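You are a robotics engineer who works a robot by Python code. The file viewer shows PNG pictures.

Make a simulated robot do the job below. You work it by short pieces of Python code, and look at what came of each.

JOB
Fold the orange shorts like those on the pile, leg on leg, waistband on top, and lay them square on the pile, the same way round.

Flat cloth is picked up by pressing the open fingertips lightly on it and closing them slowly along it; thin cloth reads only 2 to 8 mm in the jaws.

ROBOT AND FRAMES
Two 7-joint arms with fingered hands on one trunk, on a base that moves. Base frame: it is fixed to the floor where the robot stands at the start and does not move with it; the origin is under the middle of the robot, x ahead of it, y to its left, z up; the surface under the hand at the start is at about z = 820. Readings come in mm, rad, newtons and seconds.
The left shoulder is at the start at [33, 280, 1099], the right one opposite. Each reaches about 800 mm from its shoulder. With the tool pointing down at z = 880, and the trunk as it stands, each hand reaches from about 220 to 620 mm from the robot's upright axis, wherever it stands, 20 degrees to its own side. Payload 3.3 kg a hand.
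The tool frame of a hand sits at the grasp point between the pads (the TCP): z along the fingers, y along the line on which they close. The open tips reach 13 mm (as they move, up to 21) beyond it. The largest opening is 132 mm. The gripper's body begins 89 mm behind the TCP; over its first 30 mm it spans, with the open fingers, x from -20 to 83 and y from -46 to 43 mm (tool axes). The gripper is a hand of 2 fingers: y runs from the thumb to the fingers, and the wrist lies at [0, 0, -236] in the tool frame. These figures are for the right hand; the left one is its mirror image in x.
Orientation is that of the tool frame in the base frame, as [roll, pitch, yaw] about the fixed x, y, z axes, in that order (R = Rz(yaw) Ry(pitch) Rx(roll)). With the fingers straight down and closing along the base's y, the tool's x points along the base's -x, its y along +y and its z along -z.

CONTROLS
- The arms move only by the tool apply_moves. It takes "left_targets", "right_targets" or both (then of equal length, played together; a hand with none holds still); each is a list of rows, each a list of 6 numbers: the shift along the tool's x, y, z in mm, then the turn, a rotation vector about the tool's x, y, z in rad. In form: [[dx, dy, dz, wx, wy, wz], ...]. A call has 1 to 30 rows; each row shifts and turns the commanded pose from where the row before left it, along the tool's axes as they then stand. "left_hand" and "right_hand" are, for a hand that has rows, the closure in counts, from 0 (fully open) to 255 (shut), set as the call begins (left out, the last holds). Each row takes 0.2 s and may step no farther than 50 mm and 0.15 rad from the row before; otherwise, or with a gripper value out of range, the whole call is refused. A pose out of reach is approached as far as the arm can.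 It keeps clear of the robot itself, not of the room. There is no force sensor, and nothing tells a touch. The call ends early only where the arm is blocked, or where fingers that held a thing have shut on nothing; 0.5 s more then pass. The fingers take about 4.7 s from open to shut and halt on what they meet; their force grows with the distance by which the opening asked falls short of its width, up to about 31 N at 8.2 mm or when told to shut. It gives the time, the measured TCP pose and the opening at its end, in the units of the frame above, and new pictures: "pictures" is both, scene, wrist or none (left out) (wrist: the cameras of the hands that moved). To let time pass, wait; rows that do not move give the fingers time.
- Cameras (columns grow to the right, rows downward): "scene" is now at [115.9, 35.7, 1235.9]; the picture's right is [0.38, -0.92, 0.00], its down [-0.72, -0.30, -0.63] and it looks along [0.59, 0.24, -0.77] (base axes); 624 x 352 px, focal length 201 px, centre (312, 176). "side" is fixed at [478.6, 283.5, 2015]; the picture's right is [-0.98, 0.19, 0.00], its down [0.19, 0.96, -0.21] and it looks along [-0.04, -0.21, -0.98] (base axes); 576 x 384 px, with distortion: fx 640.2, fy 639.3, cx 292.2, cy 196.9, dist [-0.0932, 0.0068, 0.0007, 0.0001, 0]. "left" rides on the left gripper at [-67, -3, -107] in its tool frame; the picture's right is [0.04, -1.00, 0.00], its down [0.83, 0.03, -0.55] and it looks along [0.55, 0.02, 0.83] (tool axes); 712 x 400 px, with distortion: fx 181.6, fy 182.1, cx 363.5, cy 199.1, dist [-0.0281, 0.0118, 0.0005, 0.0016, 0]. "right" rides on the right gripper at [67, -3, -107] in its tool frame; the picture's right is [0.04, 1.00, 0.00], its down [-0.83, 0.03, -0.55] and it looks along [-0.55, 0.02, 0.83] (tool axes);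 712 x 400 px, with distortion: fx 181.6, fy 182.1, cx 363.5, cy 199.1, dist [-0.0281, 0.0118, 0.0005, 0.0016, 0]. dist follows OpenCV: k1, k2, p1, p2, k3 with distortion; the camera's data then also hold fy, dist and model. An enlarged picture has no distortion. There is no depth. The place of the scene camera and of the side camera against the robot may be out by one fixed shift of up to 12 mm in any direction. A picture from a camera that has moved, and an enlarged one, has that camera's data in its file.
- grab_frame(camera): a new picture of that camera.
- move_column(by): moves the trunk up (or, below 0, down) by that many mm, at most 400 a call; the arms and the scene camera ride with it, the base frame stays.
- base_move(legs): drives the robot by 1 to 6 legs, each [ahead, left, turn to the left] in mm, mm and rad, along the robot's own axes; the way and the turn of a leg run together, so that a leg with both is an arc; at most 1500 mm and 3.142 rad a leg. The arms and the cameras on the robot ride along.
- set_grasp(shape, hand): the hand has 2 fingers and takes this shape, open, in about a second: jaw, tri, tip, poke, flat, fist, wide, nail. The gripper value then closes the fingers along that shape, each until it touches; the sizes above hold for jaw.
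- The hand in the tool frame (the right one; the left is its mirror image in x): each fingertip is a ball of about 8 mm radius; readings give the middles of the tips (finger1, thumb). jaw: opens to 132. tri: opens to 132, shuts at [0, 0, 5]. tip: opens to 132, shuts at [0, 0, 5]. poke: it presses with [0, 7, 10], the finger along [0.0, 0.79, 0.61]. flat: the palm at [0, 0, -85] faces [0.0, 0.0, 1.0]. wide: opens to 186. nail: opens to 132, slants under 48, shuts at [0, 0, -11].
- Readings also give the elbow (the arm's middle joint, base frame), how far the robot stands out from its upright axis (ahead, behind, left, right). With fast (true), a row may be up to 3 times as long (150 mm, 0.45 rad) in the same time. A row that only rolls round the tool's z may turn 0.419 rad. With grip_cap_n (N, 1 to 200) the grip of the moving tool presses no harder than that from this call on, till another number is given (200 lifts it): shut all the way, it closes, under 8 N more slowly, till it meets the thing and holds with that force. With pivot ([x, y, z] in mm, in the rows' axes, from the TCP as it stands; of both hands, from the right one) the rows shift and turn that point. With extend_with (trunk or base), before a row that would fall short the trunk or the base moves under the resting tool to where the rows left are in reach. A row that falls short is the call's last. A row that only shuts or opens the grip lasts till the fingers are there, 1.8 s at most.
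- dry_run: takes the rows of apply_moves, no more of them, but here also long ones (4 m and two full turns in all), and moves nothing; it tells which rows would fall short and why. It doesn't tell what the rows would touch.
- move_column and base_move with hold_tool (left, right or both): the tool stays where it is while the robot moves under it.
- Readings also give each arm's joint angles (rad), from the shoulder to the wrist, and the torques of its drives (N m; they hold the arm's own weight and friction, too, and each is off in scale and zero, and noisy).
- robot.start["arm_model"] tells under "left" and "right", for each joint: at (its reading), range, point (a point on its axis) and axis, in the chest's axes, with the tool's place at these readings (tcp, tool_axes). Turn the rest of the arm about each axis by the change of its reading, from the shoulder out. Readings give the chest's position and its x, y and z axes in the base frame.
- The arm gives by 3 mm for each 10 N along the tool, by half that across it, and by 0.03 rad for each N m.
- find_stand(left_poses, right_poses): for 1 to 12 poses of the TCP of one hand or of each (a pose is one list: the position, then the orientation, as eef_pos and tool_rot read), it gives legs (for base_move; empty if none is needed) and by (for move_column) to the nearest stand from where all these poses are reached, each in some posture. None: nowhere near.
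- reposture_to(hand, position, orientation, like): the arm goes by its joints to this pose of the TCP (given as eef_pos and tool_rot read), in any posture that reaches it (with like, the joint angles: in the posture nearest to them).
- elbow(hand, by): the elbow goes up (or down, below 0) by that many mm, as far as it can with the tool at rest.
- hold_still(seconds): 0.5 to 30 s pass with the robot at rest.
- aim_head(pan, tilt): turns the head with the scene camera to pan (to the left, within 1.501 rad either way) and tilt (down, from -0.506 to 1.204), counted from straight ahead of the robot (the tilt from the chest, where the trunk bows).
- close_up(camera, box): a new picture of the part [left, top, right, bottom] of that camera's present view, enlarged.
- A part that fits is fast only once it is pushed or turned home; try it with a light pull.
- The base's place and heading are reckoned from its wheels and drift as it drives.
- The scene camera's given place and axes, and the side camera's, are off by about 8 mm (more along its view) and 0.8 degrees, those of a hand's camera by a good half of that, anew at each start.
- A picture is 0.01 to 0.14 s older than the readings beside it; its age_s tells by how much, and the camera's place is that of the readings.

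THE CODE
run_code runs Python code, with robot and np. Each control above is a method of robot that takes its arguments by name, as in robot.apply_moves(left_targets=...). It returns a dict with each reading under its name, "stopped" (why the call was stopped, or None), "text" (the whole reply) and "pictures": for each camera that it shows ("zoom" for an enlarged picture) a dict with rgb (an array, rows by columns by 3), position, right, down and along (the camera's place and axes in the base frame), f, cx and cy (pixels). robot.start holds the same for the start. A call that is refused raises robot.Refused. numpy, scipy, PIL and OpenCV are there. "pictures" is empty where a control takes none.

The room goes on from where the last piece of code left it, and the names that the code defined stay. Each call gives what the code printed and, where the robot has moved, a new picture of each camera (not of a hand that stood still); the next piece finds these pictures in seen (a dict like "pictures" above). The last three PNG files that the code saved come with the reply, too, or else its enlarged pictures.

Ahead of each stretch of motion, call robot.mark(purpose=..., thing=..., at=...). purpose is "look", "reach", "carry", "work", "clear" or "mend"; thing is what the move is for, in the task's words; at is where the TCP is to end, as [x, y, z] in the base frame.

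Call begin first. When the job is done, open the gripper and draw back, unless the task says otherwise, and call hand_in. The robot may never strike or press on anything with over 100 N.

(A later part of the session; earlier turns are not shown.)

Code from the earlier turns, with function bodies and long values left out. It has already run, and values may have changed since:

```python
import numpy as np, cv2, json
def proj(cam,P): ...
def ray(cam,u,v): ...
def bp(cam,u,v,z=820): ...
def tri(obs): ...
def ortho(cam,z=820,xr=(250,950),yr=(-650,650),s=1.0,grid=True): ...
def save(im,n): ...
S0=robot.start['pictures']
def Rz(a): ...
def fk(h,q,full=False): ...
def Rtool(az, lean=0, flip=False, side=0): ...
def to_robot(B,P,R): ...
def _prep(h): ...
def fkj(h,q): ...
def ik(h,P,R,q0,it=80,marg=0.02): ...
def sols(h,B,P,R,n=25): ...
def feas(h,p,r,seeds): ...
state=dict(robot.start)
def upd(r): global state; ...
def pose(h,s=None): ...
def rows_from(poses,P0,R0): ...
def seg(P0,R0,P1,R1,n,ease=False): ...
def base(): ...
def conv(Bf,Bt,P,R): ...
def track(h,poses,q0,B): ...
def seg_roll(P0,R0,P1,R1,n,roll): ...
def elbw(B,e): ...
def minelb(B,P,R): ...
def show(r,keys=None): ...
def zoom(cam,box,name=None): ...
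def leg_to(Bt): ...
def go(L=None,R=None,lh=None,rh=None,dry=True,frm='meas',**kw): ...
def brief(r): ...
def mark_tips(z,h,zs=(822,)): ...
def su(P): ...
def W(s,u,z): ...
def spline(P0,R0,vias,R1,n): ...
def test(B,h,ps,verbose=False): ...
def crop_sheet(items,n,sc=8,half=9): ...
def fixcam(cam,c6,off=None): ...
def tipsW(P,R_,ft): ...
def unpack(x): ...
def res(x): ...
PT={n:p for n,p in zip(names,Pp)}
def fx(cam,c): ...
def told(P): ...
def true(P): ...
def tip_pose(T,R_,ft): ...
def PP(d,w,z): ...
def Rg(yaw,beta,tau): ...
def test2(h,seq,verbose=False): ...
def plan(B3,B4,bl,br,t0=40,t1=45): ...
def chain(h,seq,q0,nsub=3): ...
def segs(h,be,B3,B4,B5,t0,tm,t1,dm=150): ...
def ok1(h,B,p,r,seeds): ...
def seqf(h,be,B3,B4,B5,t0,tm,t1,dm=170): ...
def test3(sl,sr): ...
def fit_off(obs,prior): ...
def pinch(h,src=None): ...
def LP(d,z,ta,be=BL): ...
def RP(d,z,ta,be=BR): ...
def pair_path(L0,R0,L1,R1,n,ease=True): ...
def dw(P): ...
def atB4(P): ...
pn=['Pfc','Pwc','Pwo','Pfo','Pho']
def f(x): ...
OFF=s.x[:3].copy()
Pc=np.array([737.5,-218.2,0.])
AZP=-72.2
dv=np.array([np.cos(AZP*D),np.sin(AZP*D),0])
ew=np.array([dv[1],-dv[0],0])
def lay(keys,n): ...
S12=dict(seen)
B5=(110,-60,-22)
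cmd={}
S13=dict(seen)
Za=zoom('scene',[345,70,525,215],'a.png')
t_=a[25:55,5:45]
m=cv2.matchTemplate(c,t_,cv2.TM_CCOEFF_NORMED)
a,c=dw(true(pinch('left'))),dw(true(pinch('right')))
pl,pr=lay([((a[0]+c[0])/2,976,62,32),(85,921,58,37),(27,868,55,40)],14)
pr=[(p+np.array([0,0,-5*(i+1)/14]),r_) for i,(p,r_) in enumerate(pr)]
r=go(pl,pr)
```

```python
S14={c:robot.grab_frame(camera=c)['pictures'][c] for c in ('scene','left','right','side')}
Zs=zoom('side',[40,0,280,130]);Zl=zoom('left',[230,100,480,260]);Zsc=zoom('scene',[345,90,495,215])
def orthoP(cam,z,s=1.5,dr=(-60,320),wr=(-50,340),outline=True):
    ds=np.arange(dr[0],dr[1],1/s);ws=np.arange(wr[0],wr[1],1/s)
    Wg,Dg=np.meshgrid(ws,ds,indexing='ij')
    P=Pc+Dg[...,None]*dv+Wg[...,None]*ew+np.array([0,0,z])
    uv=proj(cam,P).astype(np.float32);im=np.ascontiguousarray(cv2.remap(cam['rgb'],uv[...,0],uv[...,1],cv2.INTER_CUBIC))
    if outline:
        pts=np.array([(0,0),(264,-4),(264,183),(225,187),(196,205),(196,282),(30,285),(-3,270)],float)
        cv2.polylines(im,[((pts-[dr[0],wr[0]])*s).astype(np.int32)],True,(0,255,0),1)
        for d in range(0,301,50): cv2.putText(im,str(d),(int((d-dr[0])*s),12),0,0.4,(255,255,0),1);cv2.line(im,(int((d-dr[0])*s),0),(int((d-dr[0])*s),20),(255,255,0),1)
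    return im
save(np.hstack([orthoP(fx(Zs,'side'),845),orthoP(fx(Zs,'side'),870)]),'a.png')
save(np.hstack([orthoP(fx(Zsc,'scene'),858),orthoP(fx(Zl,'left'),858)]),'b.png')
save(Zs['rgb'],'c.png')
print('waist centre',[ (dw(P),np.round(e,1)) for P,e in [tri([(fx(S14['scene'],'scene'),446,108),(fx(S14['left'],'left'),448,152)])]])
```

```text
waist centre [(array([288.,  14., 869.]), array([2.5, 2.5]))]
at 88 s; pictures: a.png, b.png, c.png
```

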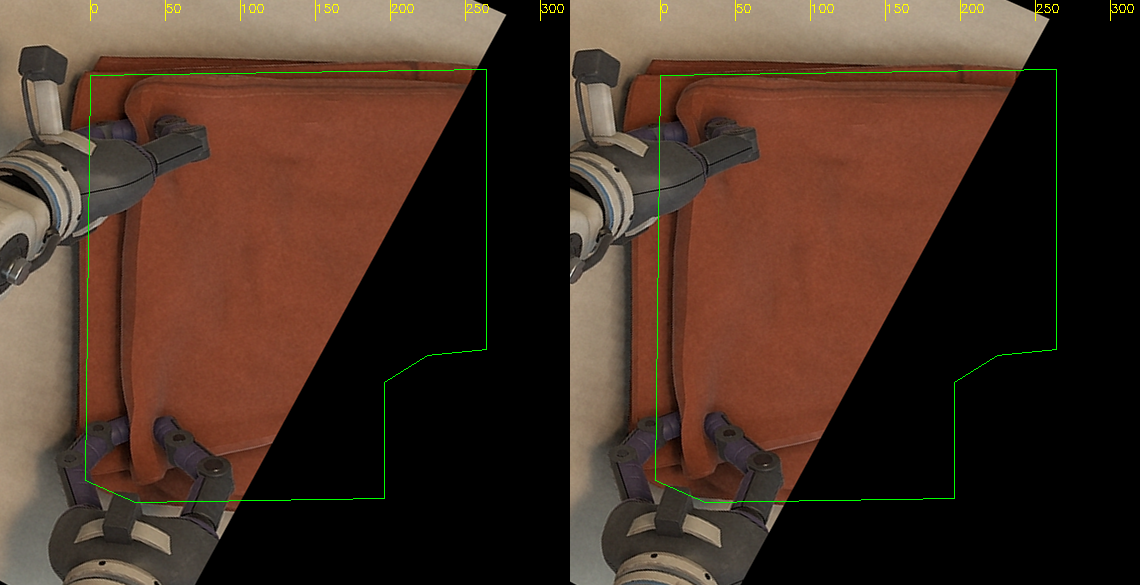

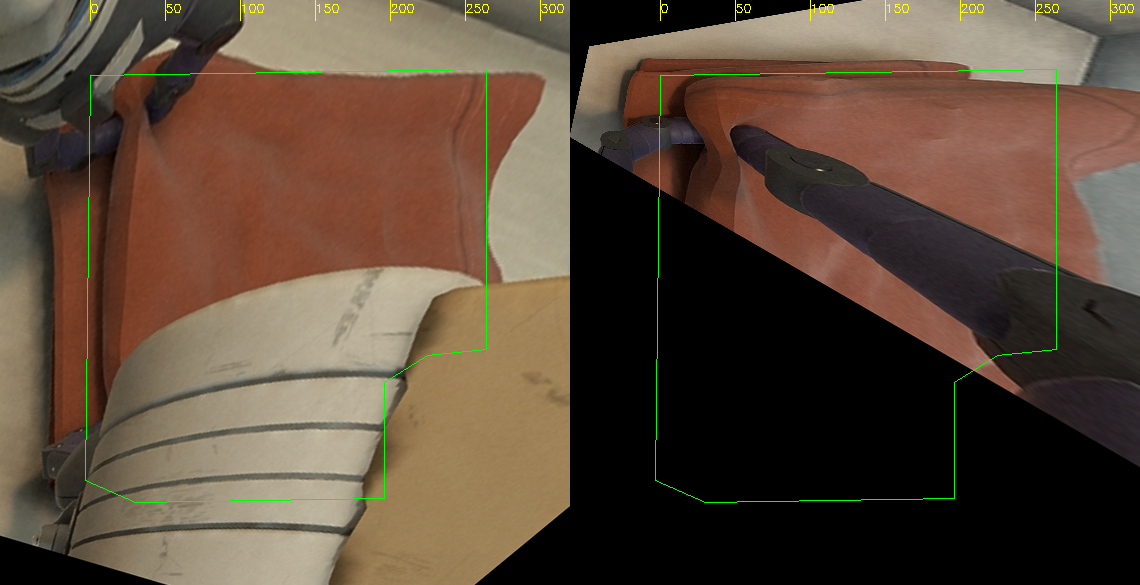

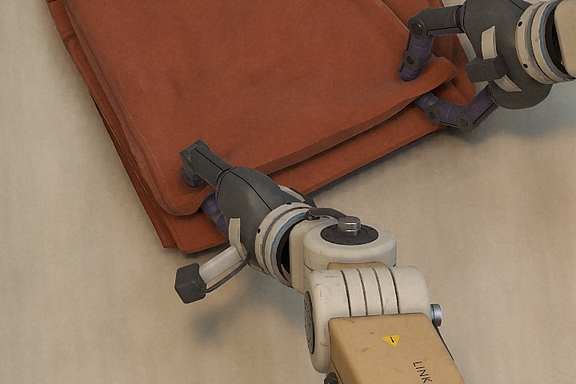

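```python
WL_,WR_=29,227
L1=LP(12,867,55);R1=RP(12,862,38)
up=np.array([0,0,1.])
L2=(L1[0]+9*up-3*dv,L1[1]);R2=(R1[0]+7*up,R1[1])
L3=(L2[0]-45*dv+4*up,L2[1]);R3=(R2[0]-25*dv+35*ew+6*up,Rg(AZP-OFF[2],35,33))
b=base()
print(test3([(b,*L1),(b,*L2),(b,*L3)],[(b,*R1),(b,*R2),(b,*R3)]))
r=go(seg(*cmd['left'],*L1,5,True),seg(*cmd['right'],*R1,5,True),frm='cmd');brief(r)
Zs=zoom('side',[40,0,280,130]);Zsc=zoom('scene',[345,90,495,215])
save(np.hstack([orthoP(fx(Zs,'side'),845),orthoP(fx(Zs,'side'),865)]),'a.png')
save(Zsc['rgb'],'b.png');zoom('left',[200,80,500,300],'c.png')
```

```text
ok
t 89.8 stopped None
left [ 716.8 -240.6  873.5] err [-0.5  1.   0.2] w 12.1 tips [[715.8, -234.2, 859.6], [718.0, -243.5, 874.6]] elbow [529.0, 138.0, 1136.0]
    q [1.822, 0.278, -2.143, 1.473, -0.284, -0.403, -1.176] tau [15.17, 1.33, 5.34, -1.51, 0.64, -0.61, 0.0] ft [[-0.1, 15.1, 2.9], [0.3, -2.7, 1.9]]
right [ 529.6 -307.   872.6] err [-0.2  0.1  0.2] w 12.5 tips [[525.5, -290.1, 855.6], [530.1, -304.9, 868.7]] elbow [307.0, -344.0, 1215.0]
    q [2.126, -0.223, -2.155, 1.944, -1.283, -0.499, 1.302] tau [10.81, 2.45, 2.97, -1.66, -0.42, -0.23, -0.03] ft [[0.6, 24.1, 2.7], [0.2, 3.9, 2.2]]
at 90 s; pictures: scene, right, left, side, a.png, b.png, c.png
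```

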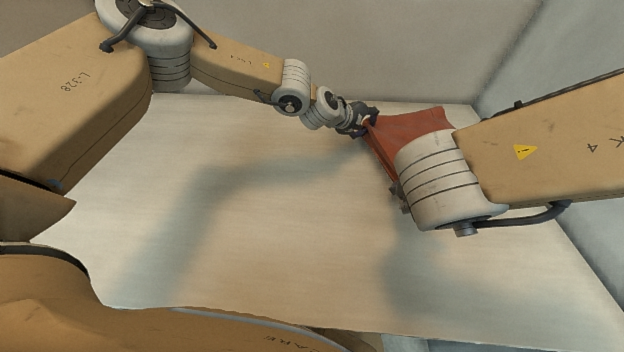

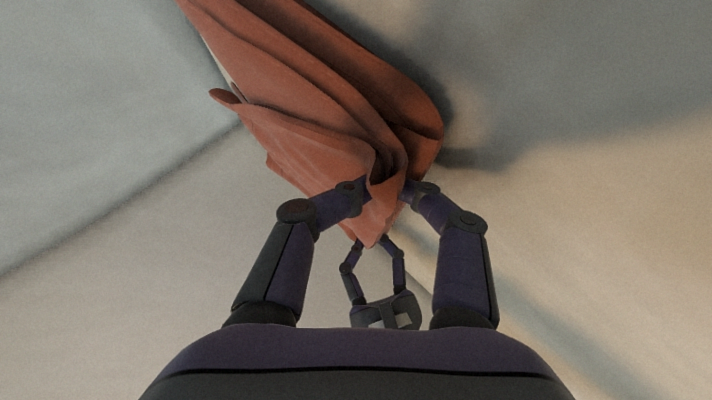

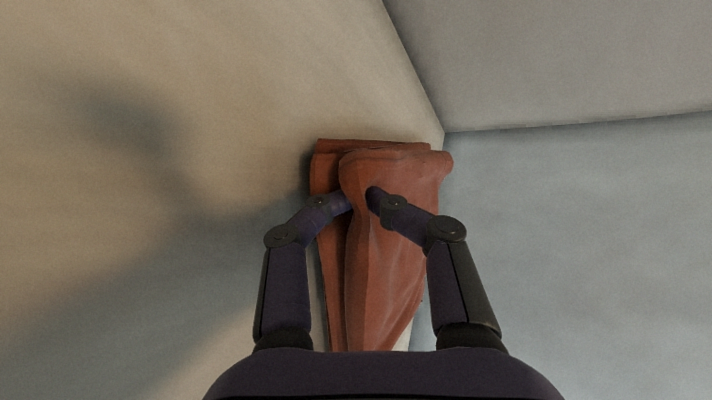

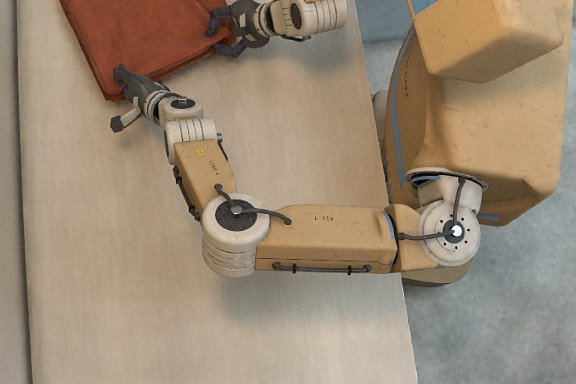

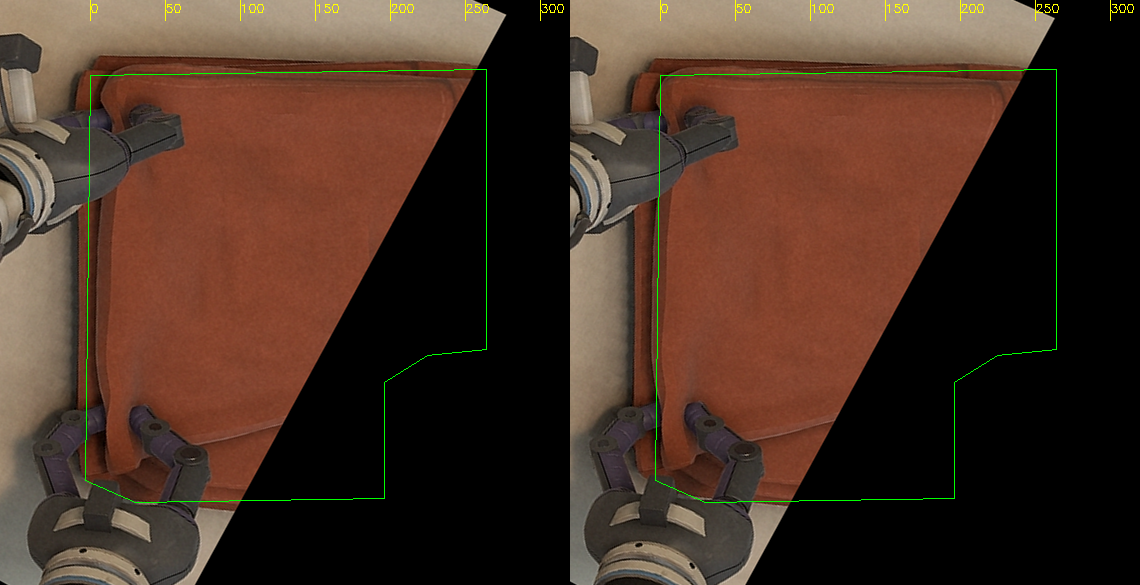

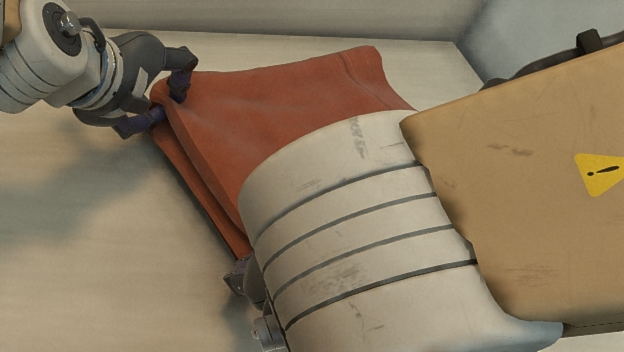

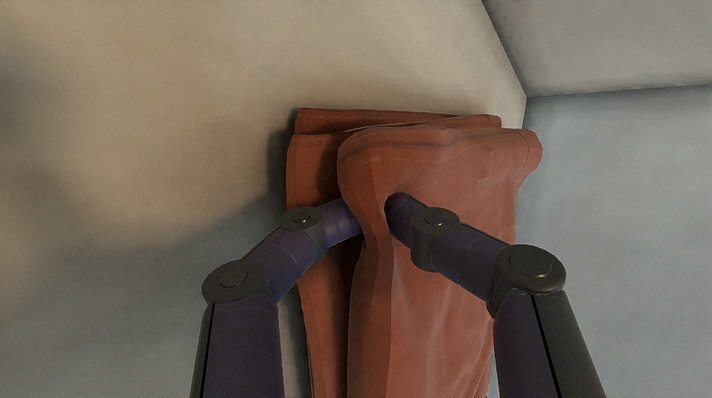

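```python
print(state['time'],cmd['left'][0],cmd['right'][0])
L1=cmd['left'];R1=cmd['right']
L2=(L1[0]+8*up-2*dv,L1[1]);R2=(R1[0]+1*up-2*dv,R1[1])
L3=(L2[0]-50*dv+4*up,L2[1]);R3=(R2[0]-26*dv+40*ew+8*up,Rg(AZP-OFF[2],35,31))
robot.mark(purpose='clear',thing='folded orange shorts on the pile',at=L3[0].round().tolist())
pl=seg(*L1,*L2,5)+[L2]*2+seg(*L2,*L3,7,True);pr=seg(*R1,*R2,5)+[R2]*2+seg(*R2,*R3,7,True)
r=go(pl,pr,lh=186,rh=180,frm='cmd');brief(r)
Zs=zoom('side',[40,0,280,130],'a.png');zoom('left',[200,80,500,300],'b.png');zoom('right',[180,0,540,300],'c.png')
```

```text
89.8 [ 717.26646816 -241.59821825  873.32971756] [ 529.76255361 -307.05116774  872.38153093]
t 93.7 stopped None
left [ 701.5 -189.9  885.5] err [0.1 2.2 0.2] w 36.7 tips [[699.9, -178.8, 862.0], [708.2, -207.4, 905.0]] elbow [531.0, 190.0, 1153.0]
    q [1.888, 0.452, -2.164, 1.716, -0.278, -0.475, -1.204] tau [14.45, 0.18, 6.5, -0.94, 1.13, -0.52, 0.01] ft [[-0.3, 25.6, 4.8], [0.1, -26.7, 4.2]]
right [ 483.9 -291.5  881.2] err [ 0.8  1.1 -0.2] w 39.0 tips [[479.8, -270.9, 863.2], [494.8, -315.6, 891.8]] elbow [291.0, -347.0, 1246.0]
    q [2.232, -0.19, -2.103, 2.166, -1.241, -0.449, 1.494] tau [10.17, 2.76, 2.52, -1.56, -0.81, -0.25, -0.1] ft [[0.8, 27.2, 4.9], [-0.1, -27.9, 5.6]]
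at 94 s; pictures: scene, right, left, side, a.png, b.png, c.png
```

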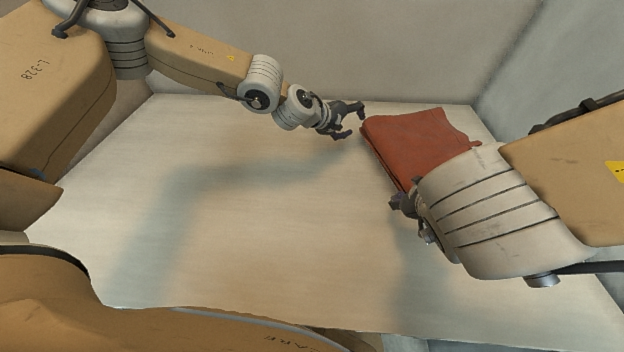

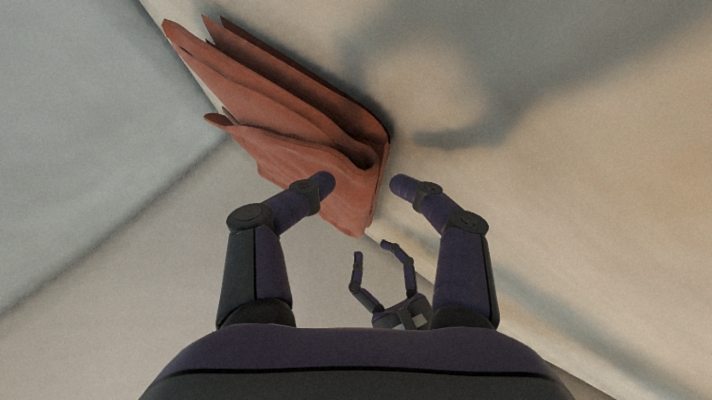

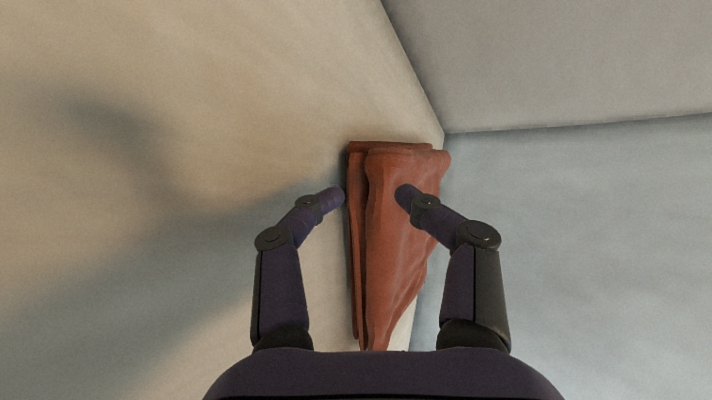

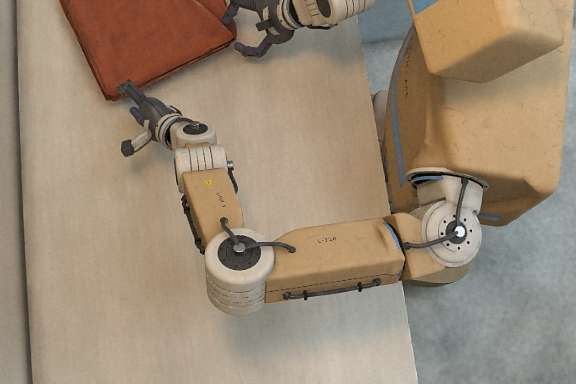

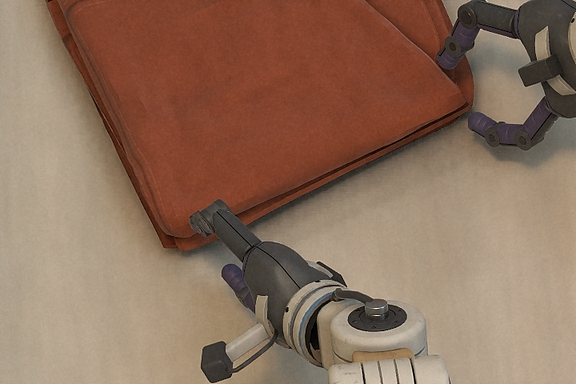

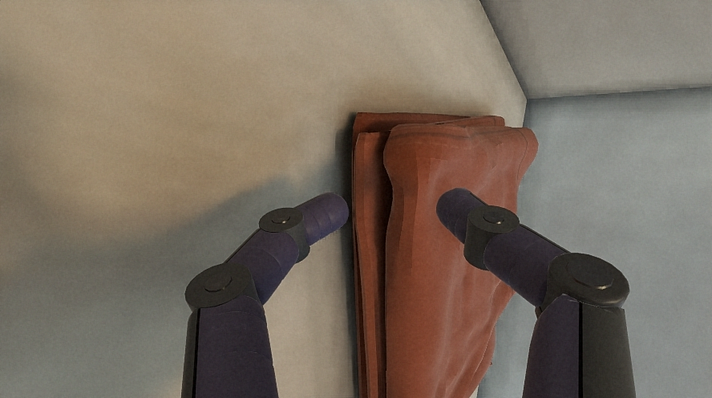

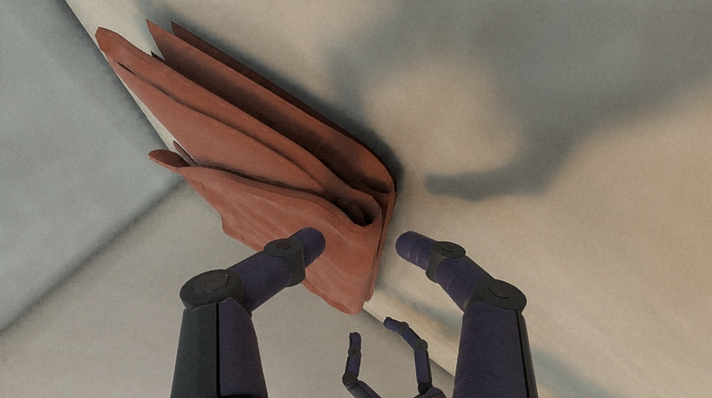

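```python
EL=(told(PP(-170,60,1010)),Rg(AZP-OFF[2],18,35));ER=(told(PP(10,390,1010)),Rg(AZP-OFF[2]+10,20,5))
b=base()
w_,qs,el=chain('right',[(b,*pose('right')),(b,*ER)],state['right_joint angles'],8);print(round(w_),qs[-1],el)
pl=spline(*cmd['left'],[cmd['left'][0]-25*dv+35*up,EL[0]],EL[1],18)
pr=spline(*cmd['right'],[cmd['right'][0]+22*ew+35*up,ER[0]],ER[1],18)
if el[-1][1]>-515:
    robot.mark(purpose='clear',thing='folded orange shorts on the pile',at=EL[0].round().tolist())
    r=go(pl,pr,lh=0,rh=0,frm='cmd');brief(r)
    Zs=zoom('side',[40,0,280,130]);Zsc=zoom('scene',[340,85,530,220],'a.png')
    save(np.hstack([orthoP(fx(Zs,'side'),858),orthoP(fx(Zsc,'scene'),858)]),'b.png')
```

```text
0 (array([ 2.58,  0.63, -1.87,  2.25, -1.09,  0.45,  0.87]), 0) [array([ 288., -351., 1246.]), array([ 125., -524., 1299.])]
at 94 s; pictures: none, as the robot has not moved
```

```python
for d_,w_p,z_,be,ta in [(-20,370,1010,15,10),(-40,360,1020,15,8),(-50,350,1020,10,5)]:
    ER=(told(PP(d_,w_p,z_)),Rg(AZP-OFF[2]+10,be,ta))
    w_,qs,el=chain('right',[(b,*pose('right')),(b,*ER)],state['right_joint angles'],8);print(round(w_),qs[-1],el)
    if w_<1 and el[-1][1]>-480: break
pr=spline(*cmd['right'],[cmd['right'][0]+20*ew-5*dv+35*up,ER[0]],ER[1],18)
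if el[-1][1]>-500:
    robot.mark(purpose='clear',thing='folded orange shorts on the pile',at=EL[0].round().tolist())
    r=go(pl,pr,lh=0,rh=0,frm='cmd');brief(r)
    Zs=zoom('side',[40,0,280,130]);Zsc=zoom('scene',[340,85,530,220],'a.png')
    save(np.hstack([orthoP(fx(Zs,'side'),858),orthoP(fx(Zsc,'scene'),858)]),'b.png')
```

```text
0 (array([ 2.57,  0.38, -1.81,  2.16, -1.15,  0.48,  0.98]), 0) [array([ 288., -351., 1246.]), array([ 165., -470., 1322.])]
t 97.7 stopped None
left [ 633.6  -71.9 1010.5] err [-0.1  2.4  0.5] w 130.7 tips [[617.7, -15.5, 964.3], [653.2, -131.6, 1049.2]] elbow [464.0, 258.0, 1277.0]
    q [2.466, 0.602, -2.07, 2.037, -0.92, 0.014, -0.902] tau [10.48, -2.2, 5.6, -2.86, 0.53, -0.66, 0.07] ft [[-0.1, 74.5, 4.5], [0.3, -73.7, 4.4]]
right [ 383.1 -307.4 1009.9] err [ 1.2  1.8 -0.1] w 130.7 tips [[351.6, -243.2, 992.6], [418.1, -373.0, 1019.5]] elbow [171.0, -471.0, 1320.0]
    q [2.562, 0.374, -1.772, 2.185, -1.168, 0.464, 1.019] tau [8.57, 0.41, 2.93, -3.44, -0.11, -0.09, -0.12] ft [[0.1, 73.4, 4.5], [-0.4, -74.9, 4.0]]
at 98 s; pictures: scene, right, left, side, a.png, b.png
```

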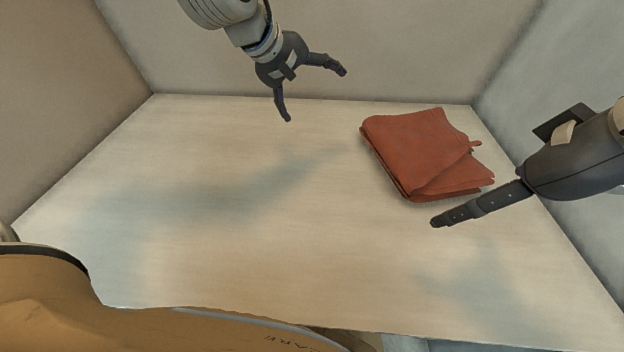

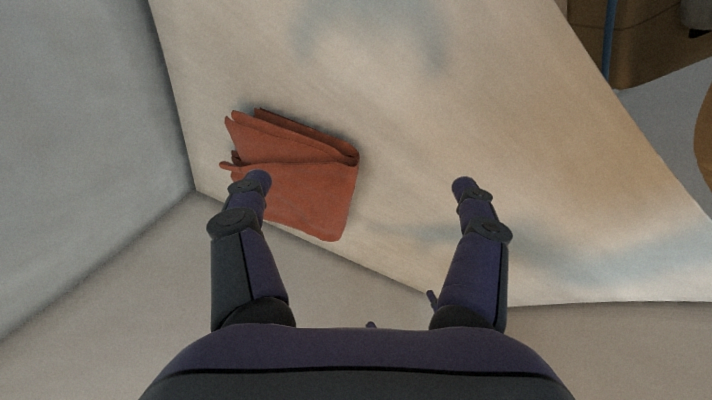

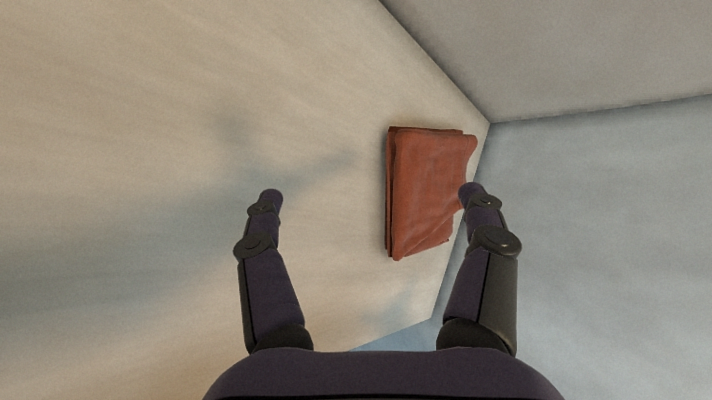

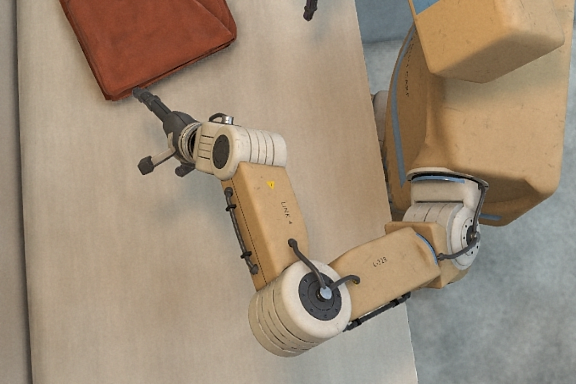

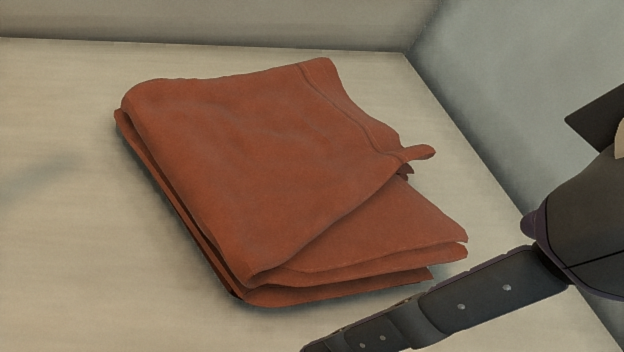

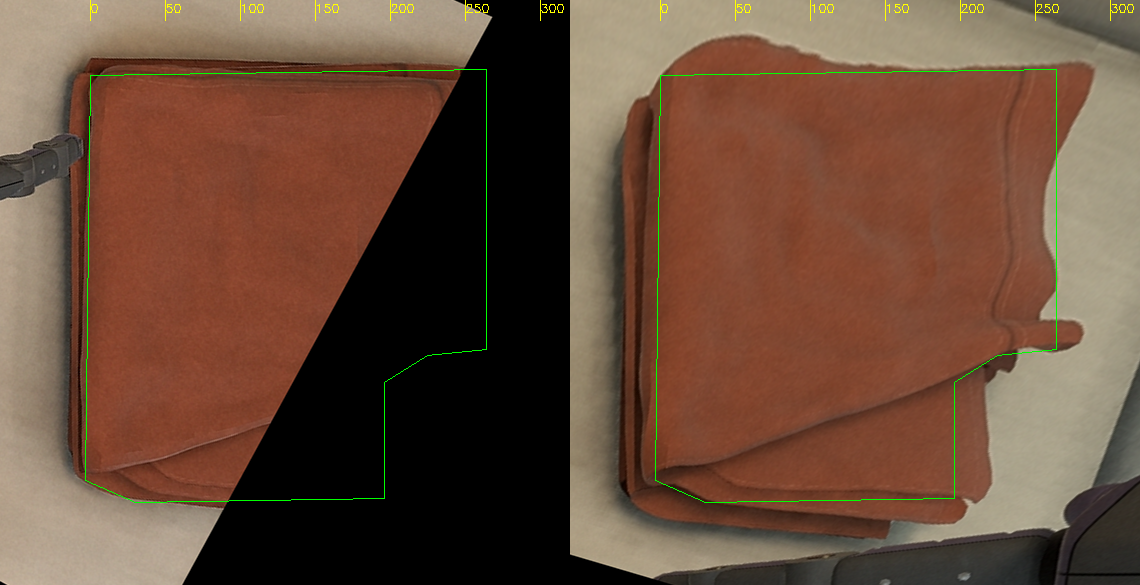

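```python
Zr=zoom('right',[205,90,385,255],'a.png');Zl=zoom('left',[370,115,500,270],'b.png');Zc2=zoom('scene',[420,95,510,200],'c.png')
print('pile corner in the fixed camera, before/after:')
a=cv2.cvtColor(S0['side']['rgb'],cv2.COLOR_RGB2GRAY).astype(np.float32);c=cv2.cvtColor(seen['side']['rgb'],cv2.COLOR_RGB2GRAY).astype(np.float32)
for (u,v) in [(106,98),(234,38)]:
    m=cv2.matchTemplate(c[v-14:v+14,u-14:u+14],a[v-8:v+8,u-8:u+8],cv2.TM_CCOEFF_NORMED);print(np.array(np.unravel_index(m.argmax(),m.shape))-6,round(float(m.max()),2))
```

```text
pile corner in the fixed camera, before/after:
[1 0] 0.96
[-1  0] 0.95
at 98 s; pictures: a.png, b.png, c.png
```

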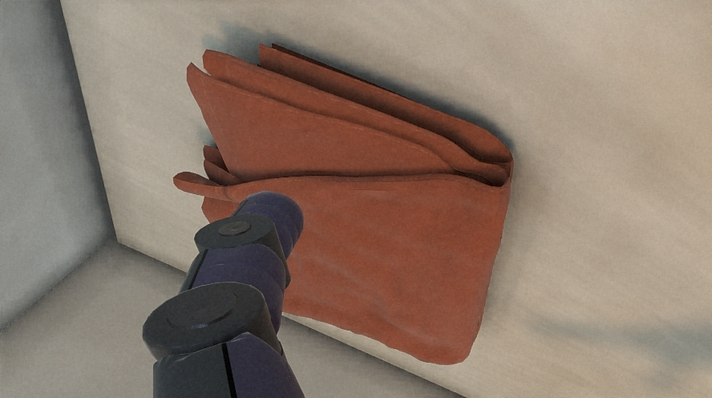

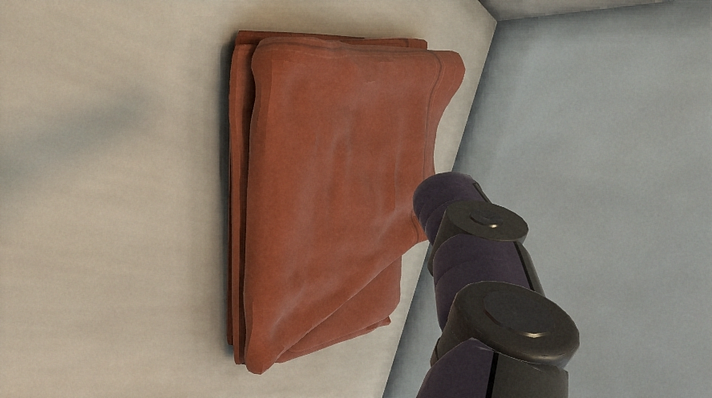

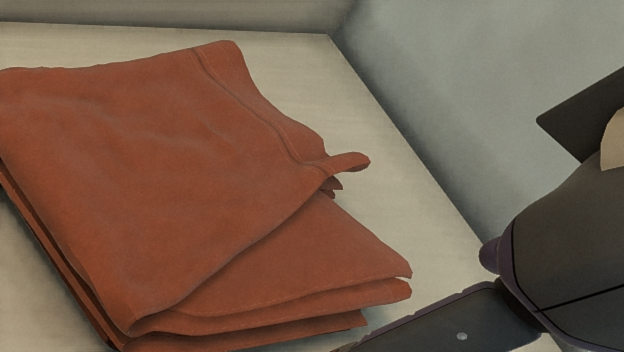

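```python
A_,B_,C_=fx(Zr,'right'),fx(Zc2,'scene'),fx(Zl,'left')
for nm,o in [('waist outer',[(A_,175,180),(B_,368,160)]),('waist centre',[(C_,459,54),(B_,233,41)]),('hem outer upper',[(A_,190,63),(B_,412,275)]),('hem outer lower',[(A_,206,50),(B_,412,293)]),('fold outer',[(A_,503,186),(B_,130,333),(C_,256,372)])]:
    P,e=tri(o);print(nm,dw(P),np.round(e,1))
for n_ in pn: print('pile',n_,dw(PT[n_]))
```

```text
waist outer [252. 189. 877.] [1.4 1.4]
waist centre [279.   5. 864.] [0.6 0.6]
hem outer upper [227. 279. 849.] [0.7 0.7]
hem outer lower [209. 294. 852.] [0.1 0.1]
fold outer [ -2. 265. 860.] [4.4 6.6 2.7]
pile Pfc [  0.   0. 845.]
pile Pwc [264.  -4. 844.]
pile Pwo [264. 183. 842.]
pile Pfo [ -3. 270. 838.]
pile Pho [196. 282. 839.]
at 98 s; pictures: none, as the robot has not moved
```

Request:
hand_in()

```text
Handed in.
```

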